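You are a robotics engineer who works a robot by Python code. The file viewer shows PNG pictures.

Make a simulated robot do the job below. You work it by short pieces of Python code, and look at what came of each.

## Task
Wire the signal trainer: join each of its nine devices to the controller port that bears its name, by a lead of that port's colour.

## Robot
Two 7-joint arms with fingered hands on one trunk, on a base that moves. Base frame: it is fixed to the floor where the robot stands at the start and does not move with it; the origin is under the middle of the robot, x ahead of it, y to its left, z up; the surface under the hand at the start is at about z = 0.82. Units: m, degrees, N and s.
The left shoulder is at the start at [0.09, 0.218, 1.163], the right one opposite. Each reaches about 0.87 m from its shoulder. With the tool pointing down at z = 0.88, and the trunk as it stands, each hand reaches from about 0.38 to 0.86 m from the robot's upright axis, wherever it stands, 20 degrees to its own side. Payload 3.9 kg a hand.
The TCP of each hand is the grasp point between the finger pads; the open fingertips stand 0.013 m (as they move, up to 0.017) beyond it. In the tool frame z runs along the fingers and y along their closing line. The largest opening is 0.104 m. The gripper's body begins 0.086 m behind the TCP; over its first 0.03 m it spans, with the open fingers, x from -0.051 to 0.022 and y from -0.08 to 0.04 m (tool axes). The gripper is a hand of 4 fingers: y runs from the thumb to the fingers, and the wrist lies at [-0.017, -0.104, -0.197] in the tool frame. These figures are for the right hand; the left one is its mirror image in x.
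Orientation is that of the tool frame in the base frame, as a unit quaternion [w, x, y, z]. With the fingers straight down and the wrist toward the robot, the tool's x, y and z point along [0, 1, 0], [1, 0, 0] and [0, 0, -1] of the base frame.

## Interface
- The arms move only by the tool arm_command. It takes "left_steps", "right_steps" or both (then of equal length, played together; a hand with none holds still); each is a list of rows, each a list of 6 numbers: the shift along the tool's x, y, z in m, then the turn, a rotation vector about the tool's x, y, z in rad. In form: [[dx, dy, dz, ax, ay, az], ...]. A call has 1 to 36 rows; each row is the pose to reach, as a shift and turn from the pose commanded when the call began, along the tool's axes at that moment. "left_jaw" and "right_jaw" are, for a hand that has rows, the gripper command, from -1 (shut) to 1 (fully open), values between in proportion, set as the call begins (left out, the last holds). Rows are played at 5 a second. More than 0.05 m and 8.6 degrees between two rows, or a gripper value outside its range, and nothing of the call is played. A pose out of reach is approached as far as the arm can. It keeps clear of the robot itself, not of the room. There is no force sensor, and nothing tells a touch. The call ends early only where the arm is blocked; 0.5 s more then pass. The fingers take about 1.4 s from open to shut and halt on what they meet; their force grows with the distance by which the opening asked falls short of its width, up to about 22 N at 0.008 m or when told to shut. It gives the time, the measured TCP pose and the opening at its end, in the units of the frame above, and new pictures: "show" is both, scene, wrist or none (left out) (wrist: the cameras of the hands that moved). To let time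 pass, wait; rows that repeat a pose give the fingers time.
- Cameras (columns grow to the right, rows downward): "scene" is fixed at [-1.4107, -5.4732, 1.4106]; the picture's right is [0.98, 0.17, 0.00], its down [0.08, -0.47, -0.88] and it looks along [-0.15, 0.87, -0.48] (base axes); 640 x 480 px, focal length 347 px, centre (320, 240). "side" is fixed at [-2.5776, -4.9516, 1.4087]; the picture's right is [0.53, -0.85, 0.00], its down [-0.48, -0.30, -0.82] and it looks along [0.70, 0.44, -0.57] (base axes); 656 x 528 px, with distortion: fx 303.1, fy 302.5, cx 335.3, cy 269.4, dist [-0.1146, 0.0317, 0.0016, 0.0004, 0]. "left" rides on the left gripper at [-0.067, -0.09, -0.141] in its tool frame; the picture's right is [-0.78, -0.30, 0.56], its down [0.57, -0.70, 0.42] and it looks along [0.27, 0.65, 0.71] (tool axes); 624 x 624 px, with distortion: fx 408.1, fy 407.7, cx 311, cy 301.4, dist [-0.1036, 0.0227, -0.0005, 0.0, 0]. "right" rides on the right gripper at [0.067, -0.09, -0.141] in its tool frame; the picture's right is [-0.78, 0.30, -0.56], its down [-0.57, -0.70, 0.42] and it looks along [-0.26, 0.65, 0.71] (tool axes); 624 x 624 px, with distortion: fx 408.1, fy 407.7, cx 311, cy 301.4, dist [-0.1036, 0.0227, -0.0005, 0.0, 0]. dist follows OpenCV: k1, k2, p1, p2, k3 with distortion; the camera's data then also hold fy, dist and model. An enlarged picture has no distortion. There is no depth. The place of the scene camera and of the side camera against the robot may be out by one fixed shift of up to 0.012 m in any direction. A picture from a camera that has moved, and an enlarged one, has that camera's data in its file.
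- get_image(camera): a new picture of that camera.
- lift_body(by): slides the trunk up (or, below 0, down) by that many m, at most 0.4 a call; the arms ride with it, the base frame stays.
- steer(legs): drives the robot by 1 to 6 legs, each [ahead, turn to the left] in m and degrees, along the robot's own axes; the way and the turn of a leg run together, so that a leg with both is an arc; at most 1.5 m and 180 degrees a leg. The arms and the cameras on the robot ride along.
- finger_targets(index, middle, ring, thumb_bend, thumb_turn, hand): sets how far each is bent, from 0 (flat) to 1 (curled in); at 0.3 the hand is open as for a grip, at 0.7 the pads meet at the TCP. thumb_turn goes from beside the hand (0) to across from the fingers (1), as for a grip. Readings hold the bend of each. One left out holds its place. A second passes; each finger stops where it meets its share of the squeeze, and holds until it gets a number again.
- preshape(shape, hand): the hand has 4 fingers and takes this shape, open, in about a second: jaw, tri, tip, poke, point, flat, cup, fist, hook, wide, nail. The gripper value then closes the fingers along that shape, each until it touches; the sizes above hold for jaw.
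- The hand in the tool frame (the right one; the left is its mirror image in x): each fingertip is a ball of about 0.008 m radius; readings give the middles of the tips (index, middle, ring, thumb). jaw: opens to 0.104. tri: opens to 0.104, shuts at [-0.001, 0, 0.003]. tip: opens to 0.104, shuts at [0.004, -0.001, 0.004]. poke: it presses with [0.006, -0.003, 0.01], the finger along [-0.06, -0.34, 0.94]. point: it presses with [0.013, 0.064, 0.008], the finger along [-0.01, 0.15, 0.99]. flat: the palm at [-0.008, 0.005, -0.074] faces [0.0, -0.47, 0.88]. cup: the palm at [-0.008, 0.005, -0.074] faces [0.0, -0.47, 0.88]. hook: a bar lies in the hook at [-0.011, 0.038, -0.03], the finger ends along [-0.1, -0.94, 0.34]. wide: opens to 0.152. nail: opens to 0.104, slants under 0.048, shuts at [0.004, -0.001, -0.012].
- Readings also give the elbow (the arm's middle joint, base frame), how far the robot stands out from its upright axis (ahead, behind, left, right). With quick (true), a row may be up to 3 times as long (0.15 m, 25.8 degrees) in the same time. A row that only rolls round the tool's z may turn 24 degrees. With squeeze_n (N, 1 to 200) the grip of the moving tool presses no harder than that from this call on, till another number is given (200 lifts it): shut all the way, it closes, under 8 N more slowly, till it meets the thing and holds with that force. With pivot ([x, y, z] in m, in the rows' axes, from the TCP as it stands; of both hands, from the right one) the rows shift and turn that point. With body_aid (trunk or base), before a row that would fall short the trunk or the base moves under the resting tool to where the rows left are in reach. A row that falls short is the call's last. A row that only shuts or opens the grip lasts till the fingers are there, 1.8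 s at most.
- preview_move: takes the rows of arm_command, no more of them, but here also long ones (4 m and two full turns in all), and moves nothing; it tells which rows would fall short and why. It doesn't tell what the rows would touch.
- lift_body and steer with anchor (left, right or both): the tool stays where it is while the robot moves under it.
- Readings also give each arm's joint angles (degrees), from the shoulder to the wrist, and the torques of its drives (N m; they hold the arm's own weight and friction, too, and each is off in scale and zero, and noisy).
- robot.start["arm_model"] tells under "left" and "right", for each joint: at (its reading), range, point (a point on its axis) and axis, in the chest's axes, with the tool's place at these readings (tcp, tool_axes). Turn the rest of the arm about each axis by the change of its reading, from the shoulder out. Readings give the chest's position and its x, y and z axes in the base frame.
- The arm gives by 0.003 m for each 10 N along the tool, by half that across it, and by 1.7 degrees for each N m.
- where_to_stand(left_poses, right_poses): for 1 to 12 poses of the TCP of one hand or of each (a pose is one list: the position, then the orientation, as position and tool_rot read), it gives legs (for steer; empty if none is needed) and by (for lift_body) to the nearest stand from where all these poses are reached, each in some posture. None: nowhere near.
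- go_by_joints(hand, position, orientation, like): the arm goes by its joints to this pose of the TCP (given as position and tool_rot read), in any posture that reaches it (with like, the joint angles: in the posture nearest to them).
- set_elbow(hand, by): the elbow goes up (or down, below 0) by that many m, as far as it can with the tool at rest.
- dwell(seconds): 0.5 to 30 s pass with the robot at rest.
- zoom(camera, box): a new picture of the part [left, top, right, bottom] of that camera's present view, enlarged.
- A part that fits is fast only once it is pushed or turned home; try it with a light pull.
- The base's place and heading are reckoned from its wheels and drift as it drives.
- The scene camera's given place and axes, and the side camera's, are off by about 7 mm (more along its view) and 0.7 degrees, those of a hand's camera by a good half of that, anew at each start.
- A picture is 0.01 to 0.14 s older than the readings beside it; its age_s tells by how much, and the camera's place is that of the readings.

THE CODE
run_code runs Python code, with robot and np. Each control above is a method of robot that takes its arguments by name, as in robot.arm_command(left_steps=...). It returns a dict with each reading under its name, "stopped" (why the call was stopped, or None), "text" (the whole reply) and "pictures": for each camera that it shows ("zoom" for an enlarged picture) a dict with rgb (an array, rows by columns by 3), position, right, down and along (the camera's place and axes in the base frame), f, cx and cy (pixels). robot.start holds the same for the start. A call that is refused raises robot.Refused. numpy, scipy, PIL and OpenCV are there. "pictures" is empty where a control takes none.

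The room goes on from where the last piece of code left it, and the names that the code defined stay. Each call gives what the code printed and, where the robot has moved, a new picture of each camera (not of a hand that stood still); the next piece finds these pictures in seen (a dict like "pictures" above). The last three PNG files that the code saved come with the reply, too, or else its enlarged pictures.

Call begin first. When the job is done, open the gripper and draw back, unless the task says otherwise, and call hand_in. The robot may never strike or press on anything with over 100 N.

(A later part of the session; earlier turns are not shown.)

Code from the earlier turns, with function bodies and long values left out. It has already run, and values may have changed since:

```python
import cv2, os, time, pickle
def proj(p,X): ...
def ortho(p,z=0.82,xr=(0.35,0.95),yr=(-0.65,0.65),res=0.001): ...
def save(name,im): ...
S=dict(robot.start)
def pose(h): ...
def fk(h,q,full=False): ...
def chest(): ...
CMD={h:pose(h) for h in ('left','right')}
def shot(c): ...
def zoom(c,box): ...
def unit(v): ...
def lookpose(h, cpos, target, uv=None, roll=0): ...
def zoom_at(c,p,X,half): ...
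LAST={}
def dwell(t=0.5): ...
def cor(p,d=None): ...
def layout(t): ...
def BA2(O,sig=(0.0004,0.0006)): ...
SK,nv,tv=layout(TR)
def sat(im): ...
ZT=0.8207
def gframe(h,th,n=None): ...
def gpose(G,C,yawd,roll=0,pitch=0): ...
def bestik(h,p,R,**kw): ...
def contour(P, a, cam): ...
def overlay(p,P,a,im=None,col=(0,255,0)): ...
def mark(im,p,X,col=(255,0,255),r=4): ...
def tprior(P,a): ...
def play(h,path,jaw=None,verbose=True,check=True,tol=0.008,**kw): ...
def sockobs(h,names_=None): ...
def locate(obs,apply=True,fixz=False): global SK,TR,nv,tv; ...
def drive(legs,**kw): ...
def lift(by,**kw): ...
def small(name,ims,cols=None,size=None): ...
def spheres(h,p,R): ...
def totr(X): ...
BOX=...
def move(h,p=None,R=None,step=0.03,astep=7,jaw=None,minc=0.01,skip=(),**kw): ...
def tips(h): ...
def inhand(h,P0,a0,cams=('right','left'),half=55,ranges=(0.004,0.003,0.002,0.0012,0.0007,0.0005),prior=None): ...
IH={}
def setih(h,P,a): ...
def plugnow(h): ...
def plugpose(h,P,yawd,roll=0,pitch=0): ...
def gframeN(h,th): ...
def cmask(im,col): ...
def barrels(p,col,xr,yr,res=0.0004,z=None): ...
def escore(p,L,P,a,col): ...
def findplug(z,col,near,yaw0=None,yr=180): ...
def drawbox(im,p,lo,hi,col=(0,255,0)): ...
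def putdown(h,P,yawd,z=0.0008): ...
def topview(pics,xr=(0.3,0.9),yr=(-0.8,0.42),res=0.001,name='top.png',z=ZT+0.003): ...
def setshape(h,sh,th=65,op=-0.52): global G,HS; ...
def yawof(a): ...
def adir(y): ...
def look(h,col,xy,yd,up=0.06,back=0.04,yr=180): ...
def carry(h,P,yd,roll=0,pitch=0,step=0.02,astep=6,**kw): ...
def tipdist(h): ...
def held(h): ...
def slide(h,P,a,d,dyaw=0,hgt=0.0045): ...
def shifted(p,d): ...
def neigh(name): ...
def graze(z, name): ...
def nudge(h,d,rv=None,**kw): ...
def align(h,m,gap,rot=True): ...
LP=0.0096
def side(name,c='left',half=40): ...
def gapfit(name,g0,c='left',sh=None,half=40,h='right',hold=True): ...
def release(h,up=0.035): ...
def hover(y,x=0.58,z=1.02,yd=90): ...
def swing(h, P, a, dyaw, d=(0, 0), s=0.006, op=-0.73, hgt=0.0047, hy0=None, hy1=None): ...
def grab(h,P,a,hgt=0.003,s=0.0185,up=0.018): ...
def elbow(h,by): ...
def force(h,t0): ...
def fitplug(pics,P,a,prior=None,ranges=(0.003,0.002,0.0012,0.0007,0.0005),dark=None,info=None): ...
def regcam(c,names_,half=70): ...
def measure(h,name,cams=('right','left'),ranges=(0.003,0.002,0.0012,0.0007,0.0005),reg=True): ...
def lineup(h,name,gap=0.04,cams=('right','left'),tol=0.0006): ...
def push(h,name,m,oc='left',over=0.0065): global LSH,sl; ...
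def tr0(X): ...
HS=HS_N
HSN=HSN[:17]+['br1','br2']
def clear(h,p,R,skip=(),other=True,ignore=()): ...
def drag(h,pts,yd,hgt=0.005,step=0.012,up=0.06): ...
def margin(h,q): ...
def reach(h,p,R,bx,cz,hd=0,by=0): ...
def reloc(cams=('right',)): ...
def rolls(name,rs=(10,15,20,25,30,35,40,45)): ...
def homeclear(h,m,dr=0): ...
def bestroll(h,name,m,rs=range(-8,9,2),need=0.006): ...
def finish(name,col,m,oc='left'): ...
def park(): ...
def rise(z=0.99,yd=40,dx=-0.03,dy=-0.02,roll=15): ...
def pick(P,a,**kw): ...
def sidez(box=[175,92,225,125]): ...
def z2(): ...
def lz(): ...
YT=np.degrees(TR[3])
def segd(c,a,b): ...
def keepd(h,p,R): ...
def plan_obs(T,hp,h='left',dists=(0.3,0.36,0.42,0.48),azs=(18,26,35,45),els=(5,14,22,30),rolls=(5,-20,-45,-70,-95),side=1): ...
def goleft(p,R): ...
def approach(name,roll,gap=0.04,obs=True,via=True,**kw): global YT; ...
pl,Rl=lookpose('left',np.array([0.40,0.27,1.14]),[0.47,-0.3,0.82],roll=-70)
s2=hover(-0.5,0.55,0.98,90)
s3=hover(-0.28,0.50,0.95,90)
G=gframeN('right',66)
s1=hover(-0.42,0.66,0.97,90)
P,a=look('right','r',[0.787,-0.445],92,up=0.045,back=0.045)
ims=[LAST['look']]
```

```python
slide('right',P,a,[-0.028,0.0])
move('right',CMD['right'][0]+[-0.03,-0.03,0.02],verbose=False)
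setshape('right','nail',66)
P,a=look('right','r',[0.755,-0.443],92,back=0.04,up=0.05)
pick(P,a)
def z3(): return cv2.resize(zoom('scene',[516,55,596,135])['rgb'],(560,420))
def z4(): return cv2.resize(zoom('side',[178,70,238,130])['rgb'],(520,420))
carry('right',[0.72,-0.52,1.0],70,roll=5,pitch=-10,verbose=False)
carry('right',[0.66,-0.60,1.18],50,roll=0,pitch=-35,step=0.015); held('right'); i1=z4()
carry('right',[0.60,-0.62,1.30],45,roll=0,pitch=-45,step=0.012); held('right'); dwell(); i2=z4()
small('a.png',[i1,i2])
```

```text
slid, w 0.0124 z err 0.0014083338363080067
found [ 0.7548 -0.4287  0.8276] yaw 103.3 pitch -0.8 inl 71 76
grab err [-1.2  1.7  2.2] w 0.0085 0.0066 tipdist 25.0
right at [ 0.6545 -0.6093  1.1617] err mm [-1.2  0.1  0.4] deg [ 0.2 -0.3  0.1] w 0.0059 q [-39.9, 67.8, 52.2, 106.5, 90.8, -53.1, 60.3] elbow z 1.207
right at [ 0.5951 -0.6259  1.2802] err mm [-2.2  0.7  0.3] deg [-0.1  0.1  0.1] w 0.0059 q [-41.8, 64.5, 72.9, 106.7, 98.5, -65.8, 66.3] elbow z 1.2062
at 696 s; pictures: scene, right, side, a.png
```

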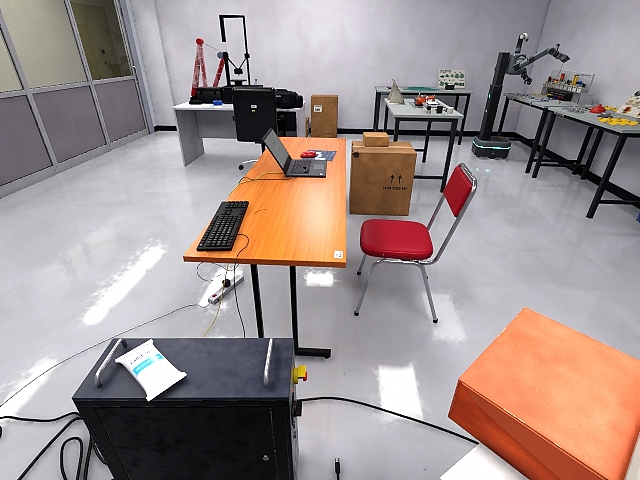

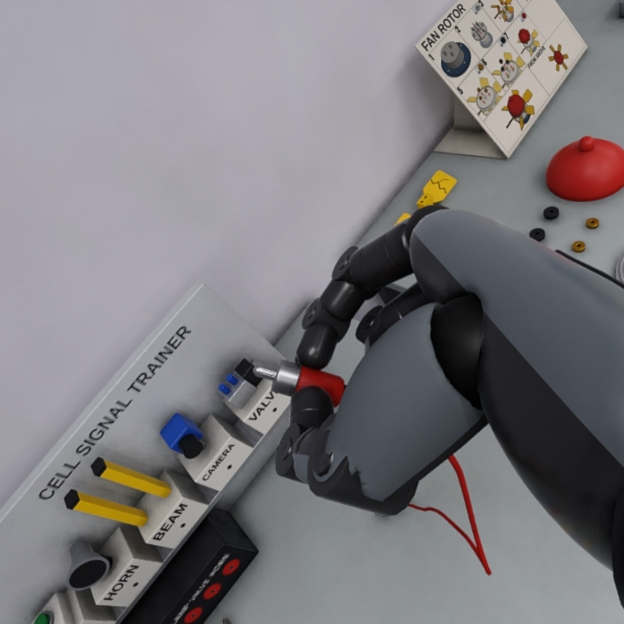

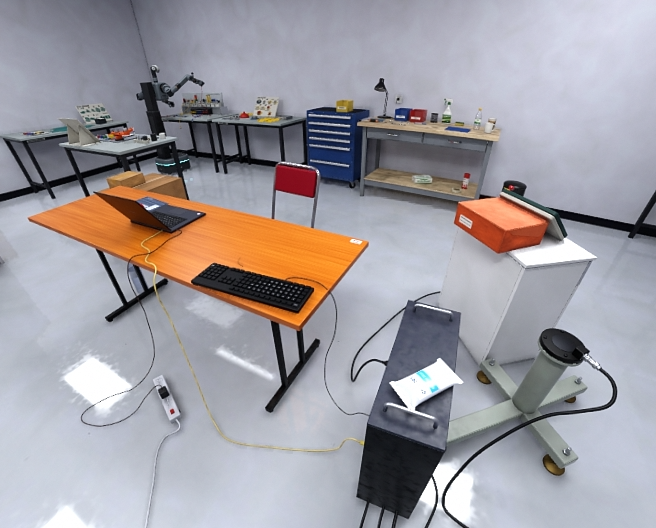

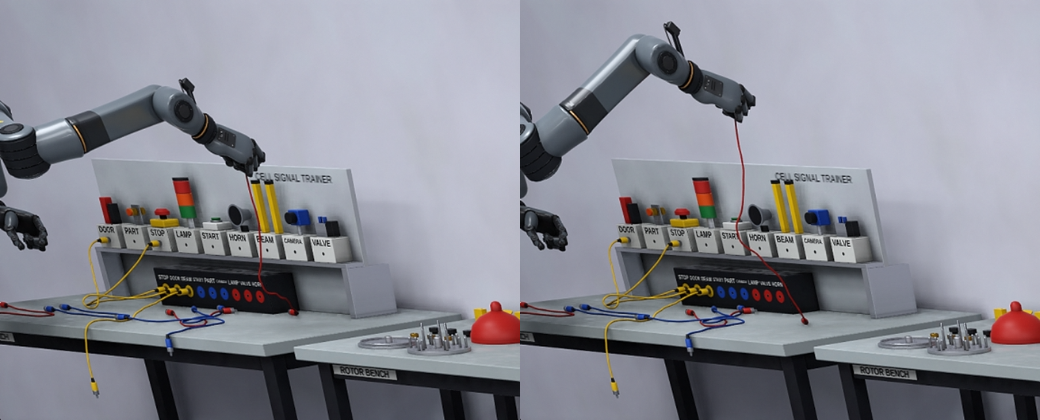

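```python
s_=cor(shot('left')); z=zoom_at('left',s_,np.array([0.68,-0.58,0.83]),75)
print(barrels(z,'r',(0.5,0.85),(-0.75,-0.4)))
o=ortho(cor(z),ZT+0.005,(0.45,0.9),(-0.8,-0.35),0.00072)
small('a.png',[z['rgb'],cv2.resize(o,(624,624))])
```

```text
[array([ 0.6946, -0.5803,  0.8277])]
at 696 s; pictures: a.png
```

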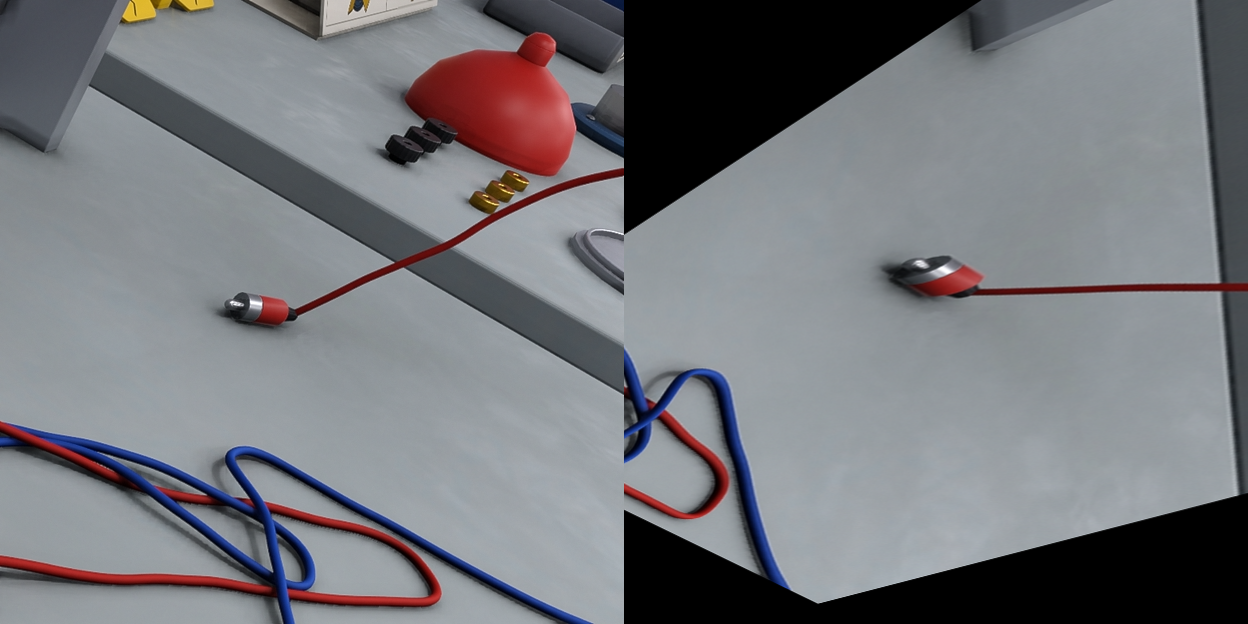

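```python
def where(col,xy,half=75,r=0.17):
    s_=cor(shot('left')); z=zoom_at('left',s_,np.r_[xy,0.83],half); B=barrels(z,col,(xy[0]-r,xy[0]+r),(xy[1]-r,xy[1]+r)); print([b[:2].round(3) for b in B]); return cv2.resize(z['rgb'],(420,420))
carry('right',[0.59,-0.72,1.30],45,pitch=-45,step=0.012,verbose=False); dwell(); i1=where('r',[0.66,-0.62])
carry('right',[0.64,-0.68,1.18],35,pitch=-30,roll=5,step=0.012,verbose=False); i2=where('r',[0.66,-0.62])
carry('right',[0.72,-0.62,1.04],20,pitch=-10,roll=15,step=0.012); dwell(); i3=where('r',[0.66,-0.62]); held('right')
small('a.png',[i1,i2,i3]); save('b.png',z4())
```

```text
[array([ 0.695, -0.58 ])]
[array([ 0.694, -0.58 ])]
right at [ 0.7025 -0.6265  1.0271] err mm [-1.7 -0.5  0.2] deg [-0.  -0.3 -0. ] w 0.0061 q [-39.6, 107.1, 14.5, 96.8, 80.6, -44.3, 108.0] elbow z 1.347
[array([ 0.695, -0.58 ]), array([ 0.664, -0.61 ]), array([ 0.591, -0.731])]
at 705 s; pictures: scene, right, side, a.png, b.png
```

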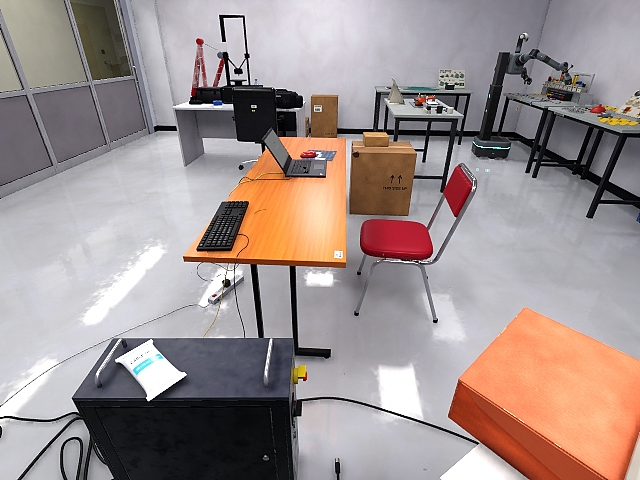

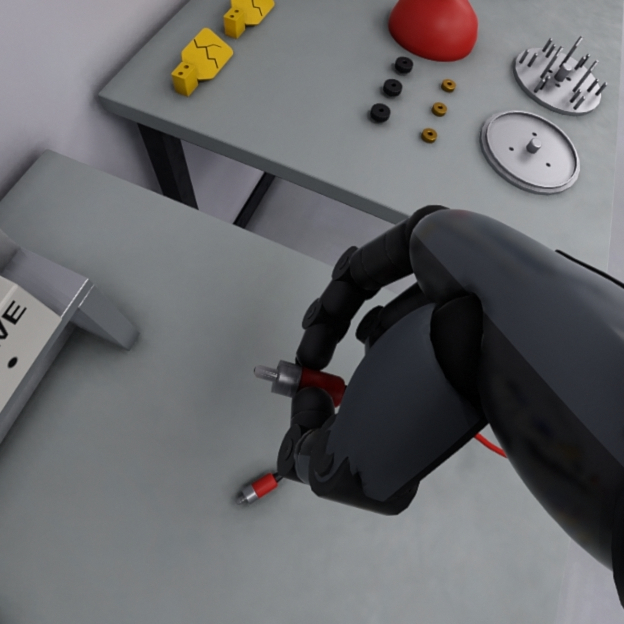

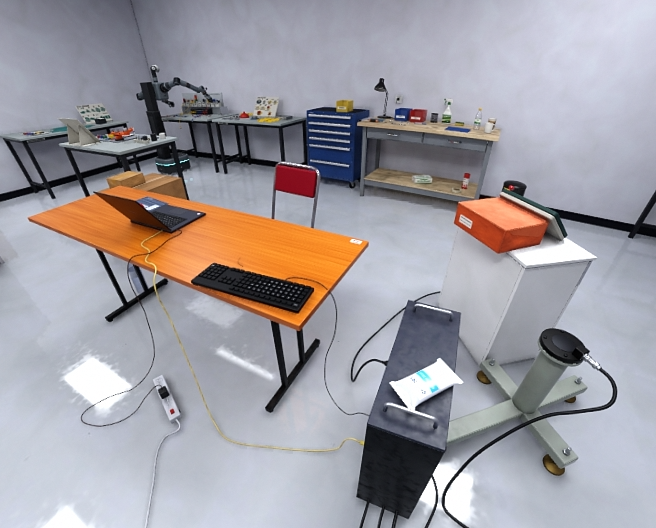

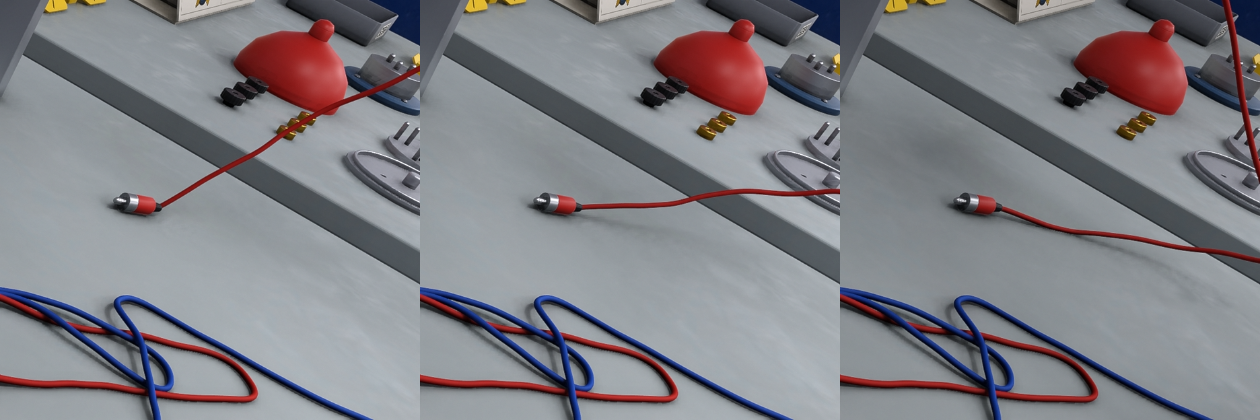

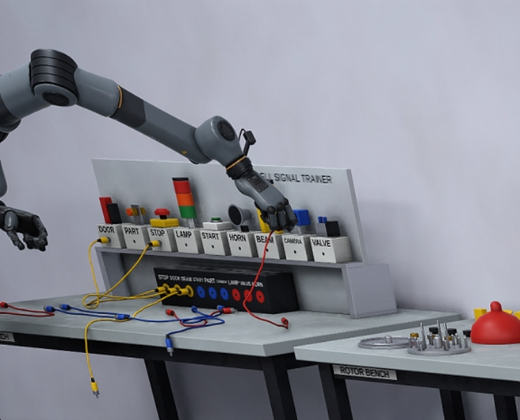

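```python
def regrip_check(h='right'):
    P0,a0=plugnow(h); s_=cor(shot(h)); z=cor(zoom_at(h,s_,P0-a0*0.008,62)); p,R=pose(h); t=tips(h); best=None
    for dy in (-10,0,10):
      for dp in (0,12):
        W=R@G[1]; a1=unit(a0+W[:,1]*np.tan(np.radians(dy))+W[:,2]*np.tan(np.radians(dp))); C=P0-a0*0.018
        r=fitplug([z],C+a1*0.018,a1,lambda P,a:np.r_[(P-a*0.018-C)/0.002],dark=[(t[0],0.0088),(t[3],0.0095)])
        if best is None or r[2]>best[2]: best=r
    P,a,i,n=best; IH[h]=(R.T@(P-p),R.T@a); print('in tool',(IH[h][0]*1000).round(1),IH[h][1],'theta %.1f'%np.degrees(np.arctan2(IH[h][1][0],IH[h][1][2])),'inl',i,'td %.1f'%(tipdist(h)*1000)); return overlay(z,P,a)
save('a.png',regrip_check())
```

```text
in tool [16.9 -7.  -4. ] [ 0.9358 -0.1604  0.3138] theta 71.5 inl 44 td 23.6
at 705 s; pictures: a.png
```

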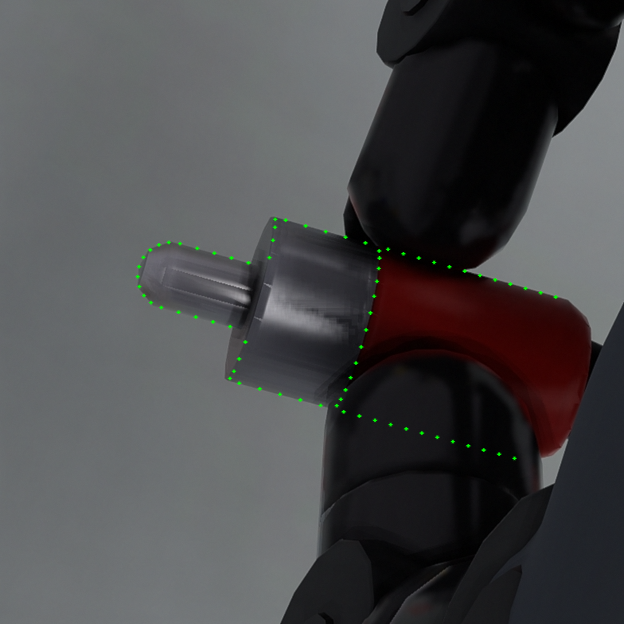

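```python
elbow('right',-0.12)
carry('right',[0.62,-0.62,1.2],55,pitch=-35,roll=5,step=0.018,verbose=False)
carry('right',[0.56,-0.58,1.36],70,pitch=-55,step=0.012); dwell(); i1=where('r',[0.6,-0.58],90)
carry('right',[0.54,-0.56,1.44],80,pitch=-60,step=0.008); dwell(2); i2=where('r',[0.6,-0.58],90); held('right')
small('a.png',[i1,i2]); save('b.png',z3())
```

```text
elbow [0.2623, -0.5148, 1.2274] [-15.1, 81.0, 10.4, 97.4, 61.7, -66.4, 99.5] [-1.7239 -0.5189  0.1717]
right at [ 0.5613 -0.583   1.3445] err mm [-2.2 -0.3  2.7] deg [ 0.1  0.2 -0.1] w 0.006 q [-18.4, 67.0, 73.4, 89.0, 119.1, -92.4, 48.5] elbow z 1.1943
[array([ 0.559, -0.414]), array([ 0.538, -0.643])]
right at [ 0.5424 -0.5604  1.423 ] err mm [-1.8  0.   1.2] deg [-0.1  0.1 -0.1] w 0.006 q [-14.0, 77.3, 75.7, 78.5, 129.7, -100.5, 53.2] elbow z 1.2353
[array([ 0.559, -0.414]), array([ 0.551, -0.736])]
at 725 s; pictures: scene, right, side, a.png, b.png
```

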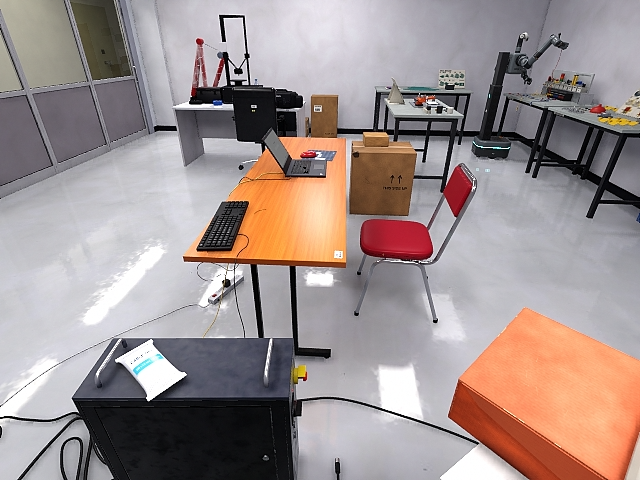

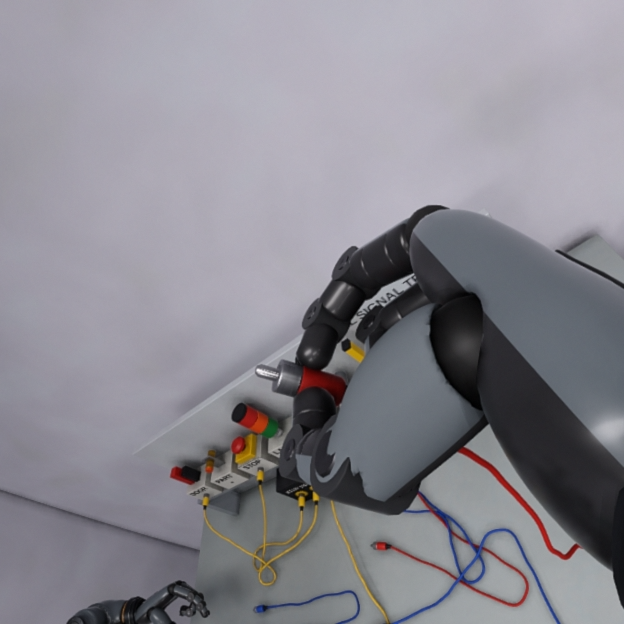

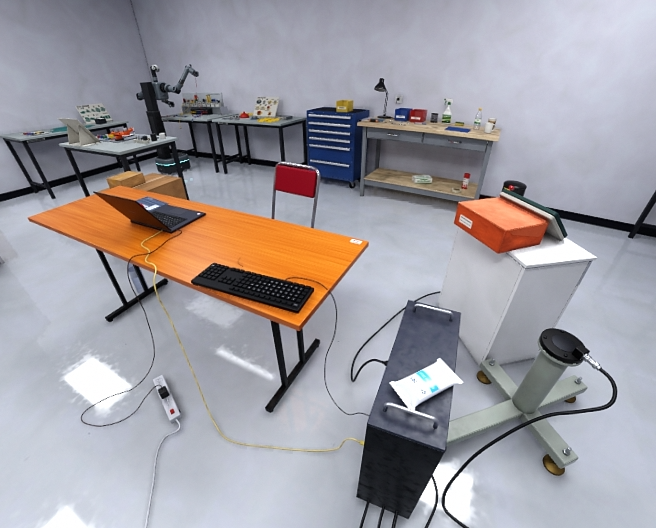

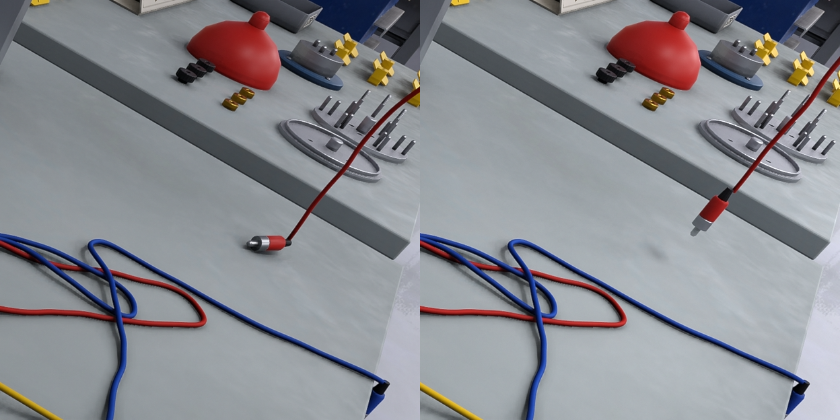

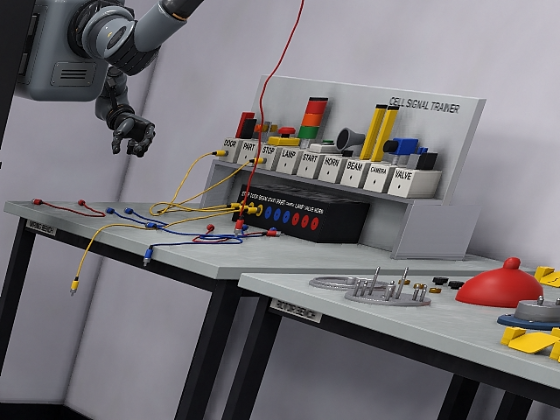

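```python
carry('right',[0.56,-0.58,1.40],80,pitch=-58,step=0.008,verbose=False)
carry('right',[0.56,-0.66,1.34],80,pitch=-50,step=0.008,verbose=False); i1=where('r',[0.6,-0.62],90)
carry('right',[0.60,-0.70,1.22],70,pitch=-35,step=0.012,verbose=False); i2=where('r',[0.6,-0.62],90)
carry('right',[0.70,-0.68,1.08],45,pitch=-15,roll=10,step=0.012)
carry('right',[0.77,-0.59,0.99],15,pitch=0,roll=20,step=0.012); dwell(); i3=where('r',[0.6,-0.62],90); held('right')
small('a.png',[i1,i2,i3])
```

```text
[array([ 0.472, -0.672])]
[array([ 0.639, -0.583])]
right at [ 0.6912 -0.6908  1.067 ] err mm [-1.7 -0.2  0.7] deg [-0.2 -0.2  0.4] w 0.0059 q [-8.7, 77.9, 18.2, 75.4, 86.2, -60.7, 41.9] elbow z 1.2269
right at [ 0.7554 -0.5958  0.9811] err mm [ 0.3 -1.1  1.3] deg [-0.1 -0.   0.3] w 0.0057 q [13.7, 73.6, -15.5, 83.7, 59.0, -73.8, 96.9] elbow z 1.206
[array([ 0.639, -0.582])]
at 745 s; pictures: scene, right, side, a.png
```

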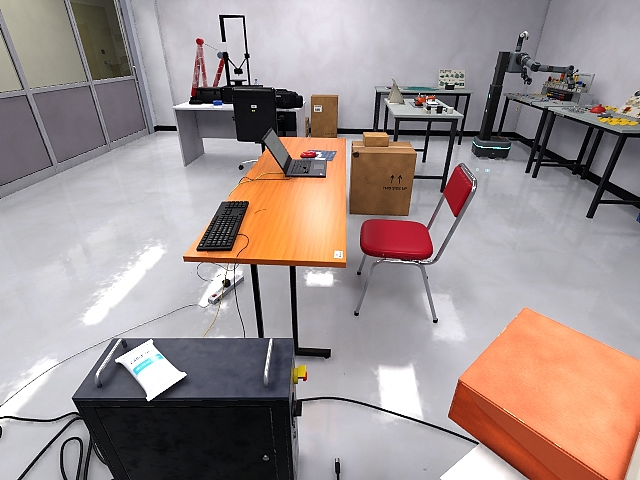

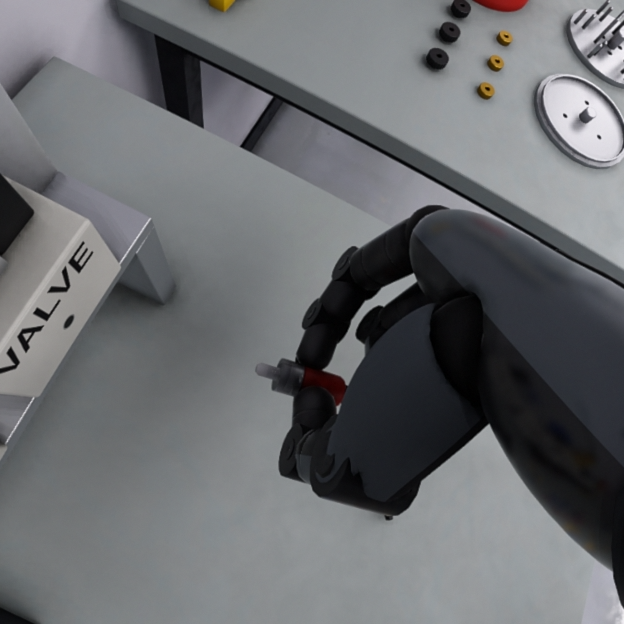

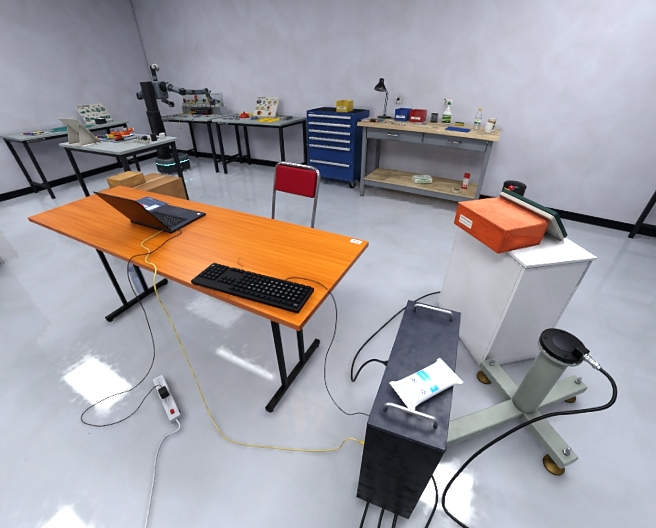

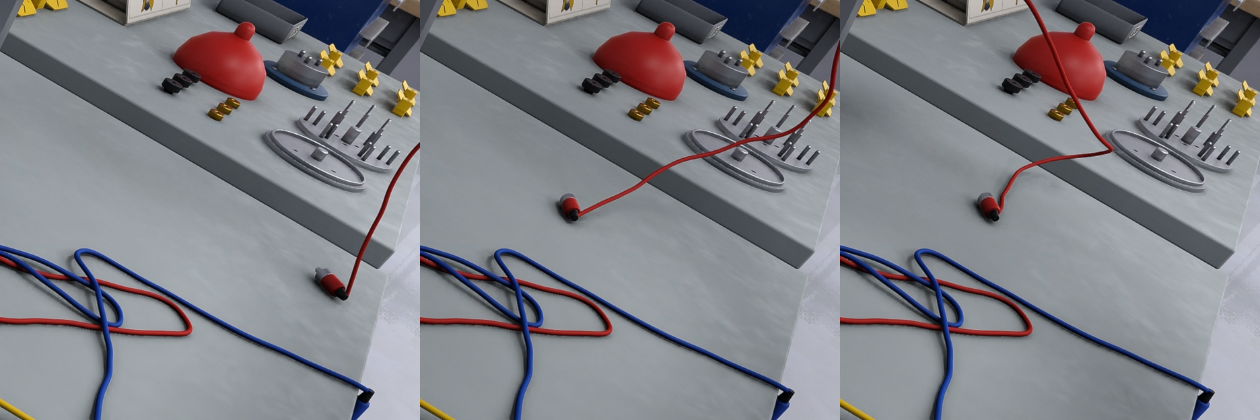

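```python
elbow('right',-0.07)
m=approach('dVALVE',22,via=False,dists=(0.48,0.56,0.64),azs=(18,26,35),els=(0,6,12))
print(S['right_joint angles'])
```

```text
elbow [0.3576, -0.462, 1.1317] [14.0, 55.9, 2.4, 81.3, 40.9, -85.6, 86.7] [0.4354 1.1483 1.8244]
right at [ 0.7961 -0.5696  0.9605] err mm [-0.4 -0.1  3.4] deg [ 0.2 -0.   0.1] w 0.0069 q [23.5, 50.6, -4.1, 72.6, 35.8, -86.7, 97.6] elbow z 1.1272
obs [ 1.52  0.48 26.    0.    5.  ] [ 0.7561 -0.2647  0.9747] [ 30.   4. -57.  77.  38.   6. -17.]
tip(depth,right,up) [-40.47   0.79   5.51] axis(r,u) [1.9 7.4] inl 90 td 24.2 tool [18.1 -5.9 -6.7] [ 0.967 -0.177  0.185]  r:[-1.2  2.  -0.3]2 l:[0.3 0.2 2.1]2
tip(depth,right,up) [-40.23   1.46   0.42] axis(r,u) [0.1 0.3] inl 87 td 24.2 tool [17.4 -5.4 -5.9] [ 0.966 -0.179  0.185]  r:[0. 0. 0.]0 l:[0.2 0.2 2.2]2
tip(depth,right,up) [-39.97   0.    -0.61] axis(r,u) [0.1 0.3] inl 94 td 24.2 tool [18.3 -6.6 -4.9] [ 0.966 -0.179  0.185]  r:[0. 0. 0.]0 l:[0.2 0.2 2.2]2
tip(depth,right,up) [-39.47   0.99   0.12] axis(r,u) [0.1 0.5] inl 90 td 24.2 tool [19.3 -5.8 -5.3] [ 0.967 -0.18   0.182]  r:[0. 0. 0.]0 l:[0.1 0.2 2.2]2
tip(depth,right,up) [-40.49   0.    -0.29] axis(r,u) [-0.   0.5] inl 91 td 24.2 tool [19.9 -6.9 -5.4] [ 0.966 -0.182  0.182]  r:[0. 0. 0.]0 l:[0.1 0.2 2.2]2
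tip(depth,right,up) [-40.49  -0.06  -0.26] axis(r,u) [0.  0.5] inl 88 td 24.2 tool [19.9 -6.9 -5.4] [ 0.966 -0.181  0.182]  r:[0. 0. 0.]0 l:[0.1 0.2 2.2]2
tip(depth,right,up) [-39.76  -1.64   0.07] axis(r,u) [-0.   0.5] inl 89 td 24.2 tool [19.  -6.7 -5.2] [ 0.966 -0.182  0.183]  r:[0. 0. 0.]0 l:[0.1 0.2 2.2]2
tip(depth,right,up) [-39.3    1.11  -0.2 ] axis(r,u) [0.1 0.5] inl 93 td 24.2 tool [17.6 -7.5 -4.6] [ 0.967 -0.179  0.182]  r:[0. 0. 0.]0 l:[0.1 0.2 2.2]2
Traceback (most recent call last):
  File "code86", line 3, in <module>
    m=approach('dVALVE',22,via=False,dists=(0.48,0.56,0.64),azs=(18,26,35),els=(0,6,12))
  File "code75", line 38, in approach
    dwell(); return lineup('right',name,gap)
                    ~~~~~~^^^^^^^^^^^^^^^^^^
  File "code49", line 11, in lineup
    raise Short('not lined up')
Short: not lined up
at 760 s; pictures: scene, right, left, side, a.png
```

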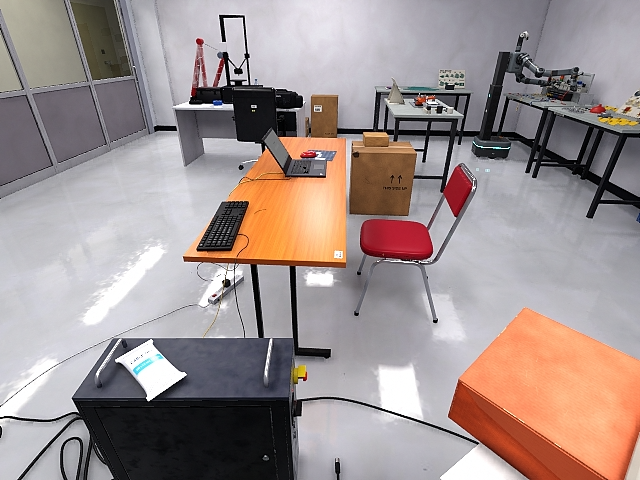

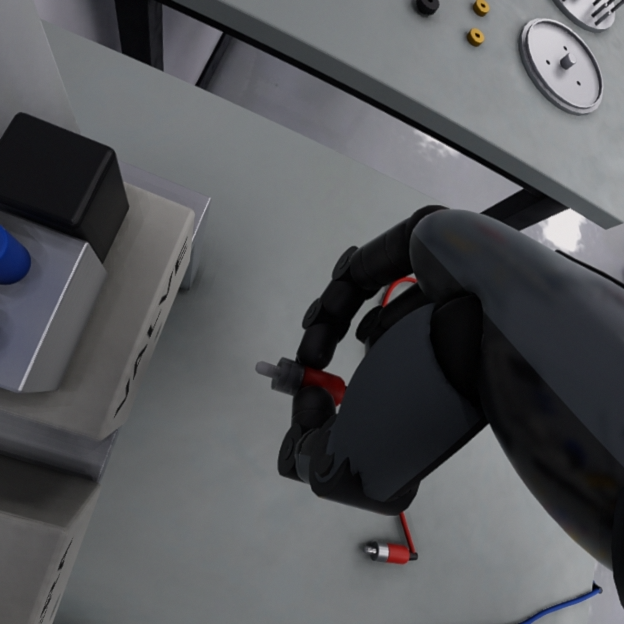

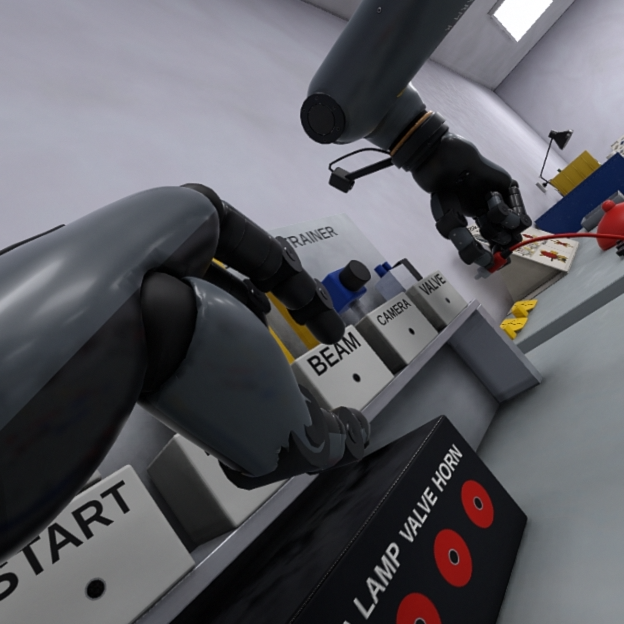

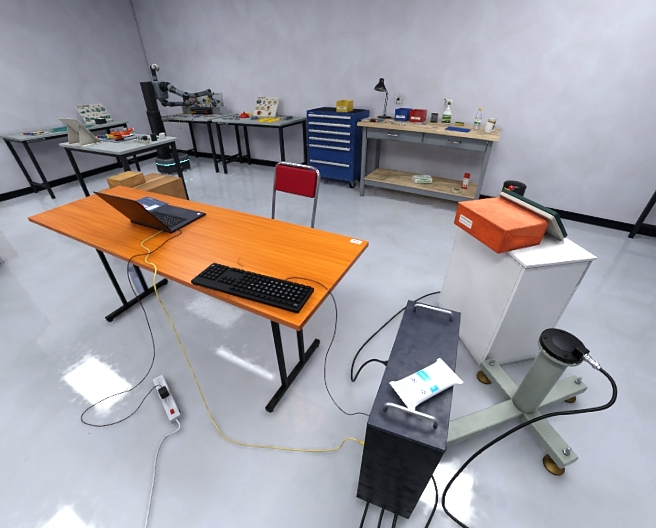

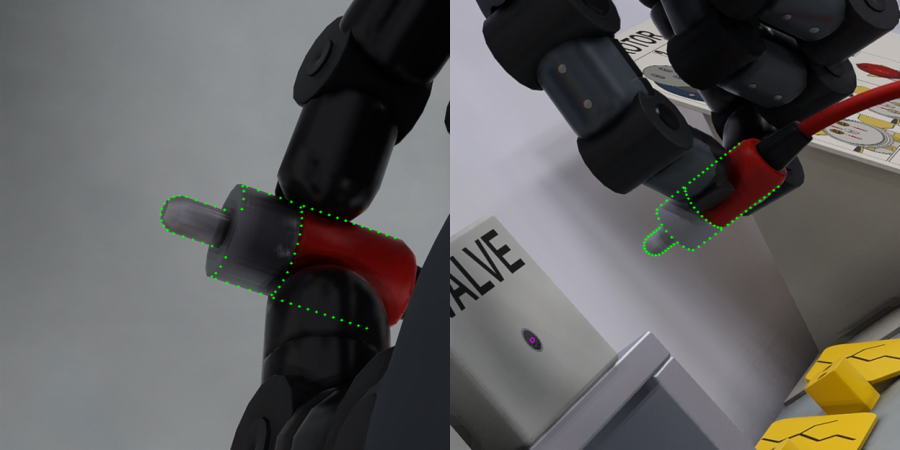

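```python
names=[k for k,v in globals().items() if callable(v) and getattr(v,'__module__',None) in (None,'__main__',__name__) and hasattr(v,'__code__')]
a=shot('right'); b=shot('left'); c=shot('scene'); d=shot('side')
small('a.png',[a['rgb'],b['rgb']],size=624)
save('b.png',z4()['rgb'] if isinstance(z4(),dict) else z4())
```

```text
at 760 s; pictures: a.png, b.png
```

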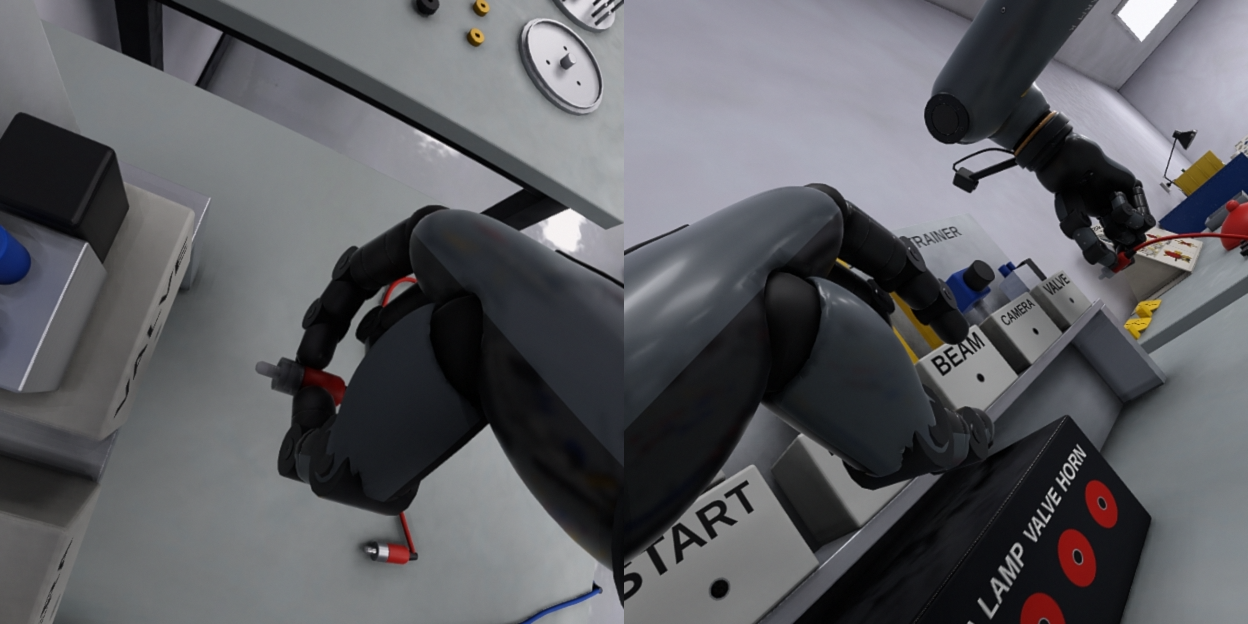

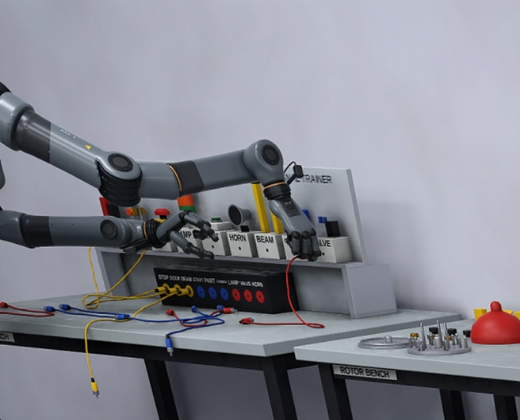

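```python
nudge('right',-nv*0.025,step=0.008); dwell()
m=lineup('right','dVALVE',gap=0.065)
print([ (d,homeclear('right',m,d)) for d in (-10,-5,0,5,10,15)])
```

```text
tip(depth,right,up) [-64.61  -0.64  -0.31] axis(r,u) [0.2 0.6] inl 94 td 24.2 tool [17.7 -7.8 -3.8] [ 0.968 -0.177  0.178]  r:[-0.5 -0.5 -0.1]1 l:[0.2 0.2 2.1]2
tip(depth,right,up) [-64.53  -0.42   0.41] axis(r,u) [0.2 0.7] inl 92 td 24.2 tool [17.9 -6.  -4.3] [ 0.968 -0.178  0.177]  r:[-1.2  0.5 -0.3]1 l:[0.2 0.2 2.2]2
[(-10, (0.003, 'cam', 'back')), (-5, (0.003, 'cam', 'back')), (0, (0.003, 'cam', 'back')), (5, (0.003, 'cam', 'back')), (10, (0.003, 'cam', 'back')), (15, (0.0029, 'ipip', 'shelf'))]
at 763 s; pictures: scene, right, side, a.png
```

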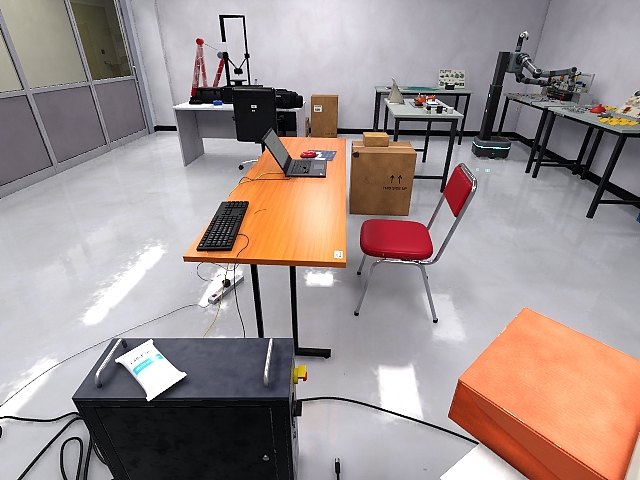

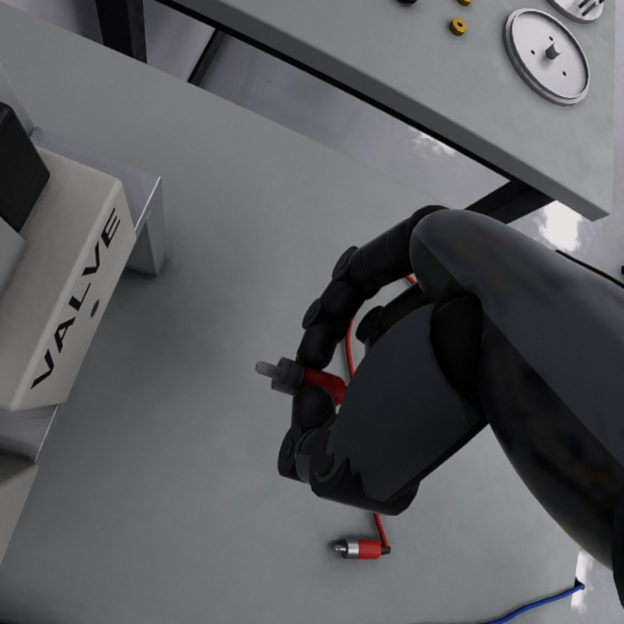

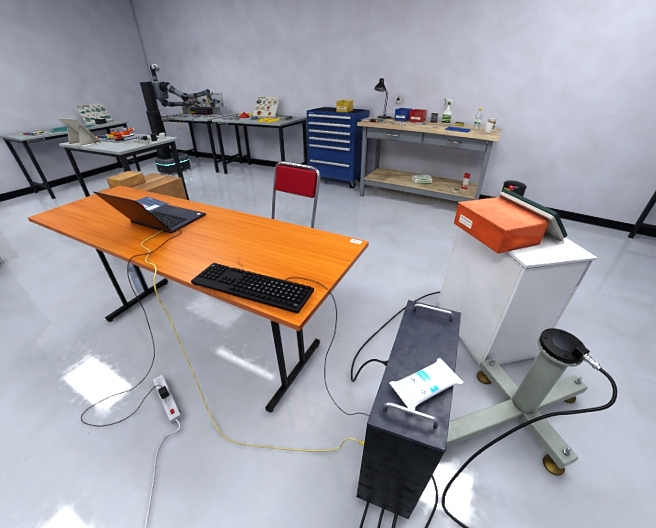

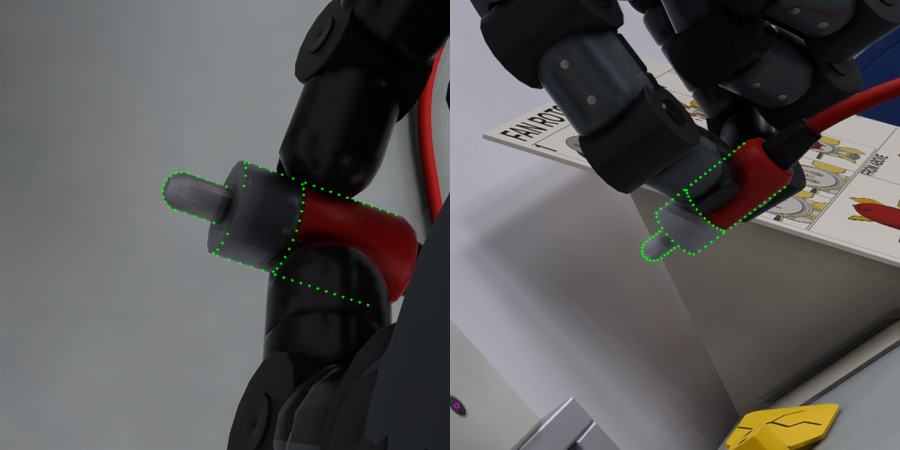

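```python
print(BOX); print(dict(zip(HSN,np.round(HS,3).tolist())))
print(totr(SK['dVALVE']), LP)
p,R=CMD['right']; c,r=spheres('right',p,R); i=HSN.index('cam'); print('cam',totr(c[i]),r[i])
s_=cor(shot('left')); 
z=zoom_at('left',s_,c[i],110); im=z['rgb'].copy()
uv=proj(z,c[i]); rad=r[i]/np.linalg.norm(c[i]-z['position'])*z['f']; cv2.circle(im,tuple(int(v) for v in uv),int(rad),(0,255,0),1)
save('a.png',im)
```

```text
{'ctrl': ([0, -0.21, -0.05], [0.12, 0.21, 0.04]), 'shelf': ([0.025, -0.46, 0.074], [0.12, 0.46, 0.085]), 'dev': ([0.035, -0.44, 0.08], [0.1, 0.44, 0.143]), 'lamp': ([0.04, -0.12, 0.15], [0.085, -0.08, 0.263]), 'back': ([0.1, -0.48, -0.05], [0.2, 0.48, 0.31]), 'legR': ([0.025, 0.445, -0.05], [0.16, 0.475, 0.08]), 'legL': ([0.025, -0.475, -0.05], [0.16, -0.445, 0.08]), 'horn': ([0.042, 0.075, 0.143], [0.1, 0.125, 0.205]), 'stopb': ([0.038, -0.23, 0.143], [0.1, -0.17, 0.164]), 'stop': ([0.046, -0.218, 0.164], [0.085, -0.182, 0.187]), 'part': ([0.037, -0.315, 0.143], [0.1, -0.285, 0.192]), 'camera': ([0.033, 0.283, 0.143], [0.1, 0.317, 0.199]), 'beam': ([0.051, 0.167, 0.143], [0.075, 0.233, 0.263]), 'start': ([0.04, -0.026, 0.143], [0.1, 0.026, 0.176]), 'door': ([0.044, -0.425, 0.143], [0.1, -0.375, 0.207]), 'valve': ([0.044, 0.37, 0.143], [0.1, 0.43, 0.192])}
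{'itip': [0.008, 0.014, -0.012, 0.008], 'idip': [0.011, 0.03, -0.017, 0.011], 'ipip': [0.013, 0.044, -0.038, 0.012], 'imcp': [0.014, 0.025, -0.085, 0.015], 'ttip': [0.001, -0.018, -0.013, 0.008], 'tip_': [0.0, -0.039, -0.02, 0.011], 'tmcp': [0.0, -0.048, -0.054, 0.014], 'tbase': [0.0, -0.05, -0.1, 0.03], 'mpip': [-0.011, 0.027, -0.031, 0.011], 'rpip': [-0.032, 0.022, -0.04, 0.011], 'mtip': [-0.012, -0.004, -0.046, 0.009], 'rtip': [-0.03, -0.007, -0.054, 0.009], 'rmcp': [-0.036, 0.02, -0.085, 0.015], 'palm': [-0.013, -0.02, -0.11, 0.04], 'w1': [-0.017, -0.07, -0.155, 0.045], 'wrist': [-0.017, -0.104, -0.197, 0.05], 'cam': [0.071, -0.101, -0.154, 0.019], 'br1': [0.05, -0.098, -0.157, 0.008], 'br2': [0.03, -0.092, -0.16, 0.008]}
[0.035 0.4   0.105] 0.0096
cam [0.0019 0.379  0.2807] 0.019
at 763 s; pictures: a.png
```

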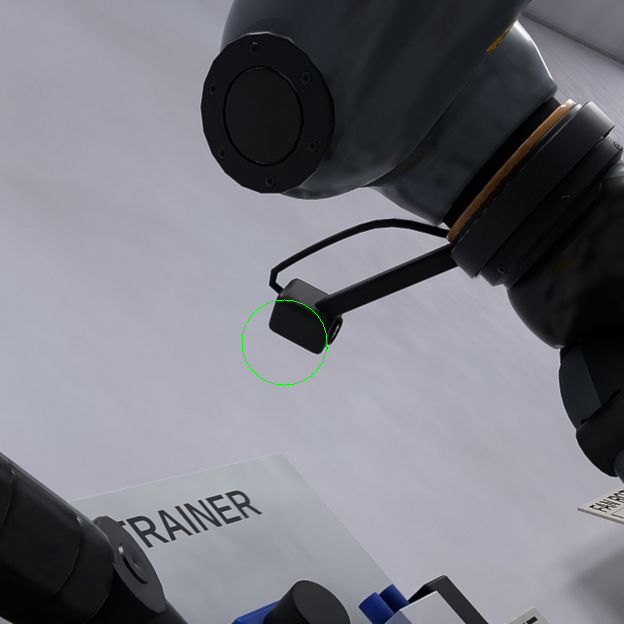

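```python
p,R=CMD['right']; c,r=spheres('right',p+nv*(0.0646+LP+0.002),R); print('wrist at home',totr(c[HSN.index('wrist')]))
P_,Rt,pts,axs=fk('right',S['right_joint angles'],True); print(np.round([totr(q+nv*0.076) for q in pts],3) if pts[0][2]>0.9 else pts)
print(chest())
```

```text
wrist at home [-0.0144  0.3708  0.3119]
[[ 0.0698 -0.1534  0.0001]
 [ 0.078  -0.2225  0.0018]
 [ 0.1068 -0.2888 -0.0462]
 [ 0.2015 -0.4385 -0.1485]
 [ 0.3104 -0.4686 -0.1521]
 [ 0.5339 -0.542  -0.105 ]
 [ 0.5376 -0.5563 -0.158 ]]
(array([ 0.202 , -0.0006,  1.2816]), array([[ 1.    ,  0.0033,  0.0002],
       [-0.0033,  1.    , -0.0002],
       [-0.0002,  0.0002,  1.    ]]))
at 763 s; pictures: none, as the robot has not moved
```

```python
F,mv=push('right','dVALVE',m,'left'); print(F,mv)
```

```text
3.5:3.0 F[ 1  0 -1] | 8.0:4.6 F[ 6  0 -2] | 12.0:6.9 F[ 9  0 -1] | 14.5:7.2 F[13  1 -2] | 16.1:9.2 F[16  2 -2] | 10.6:8.4 F[ 6  0 -1] | 7.6:6.2 F[2 1 1] | 10.1:6.3 F[6 2 0]
1.517616361746308 0.006194766466385256
at 776 s; pictures: scene, right, side, a.png
```

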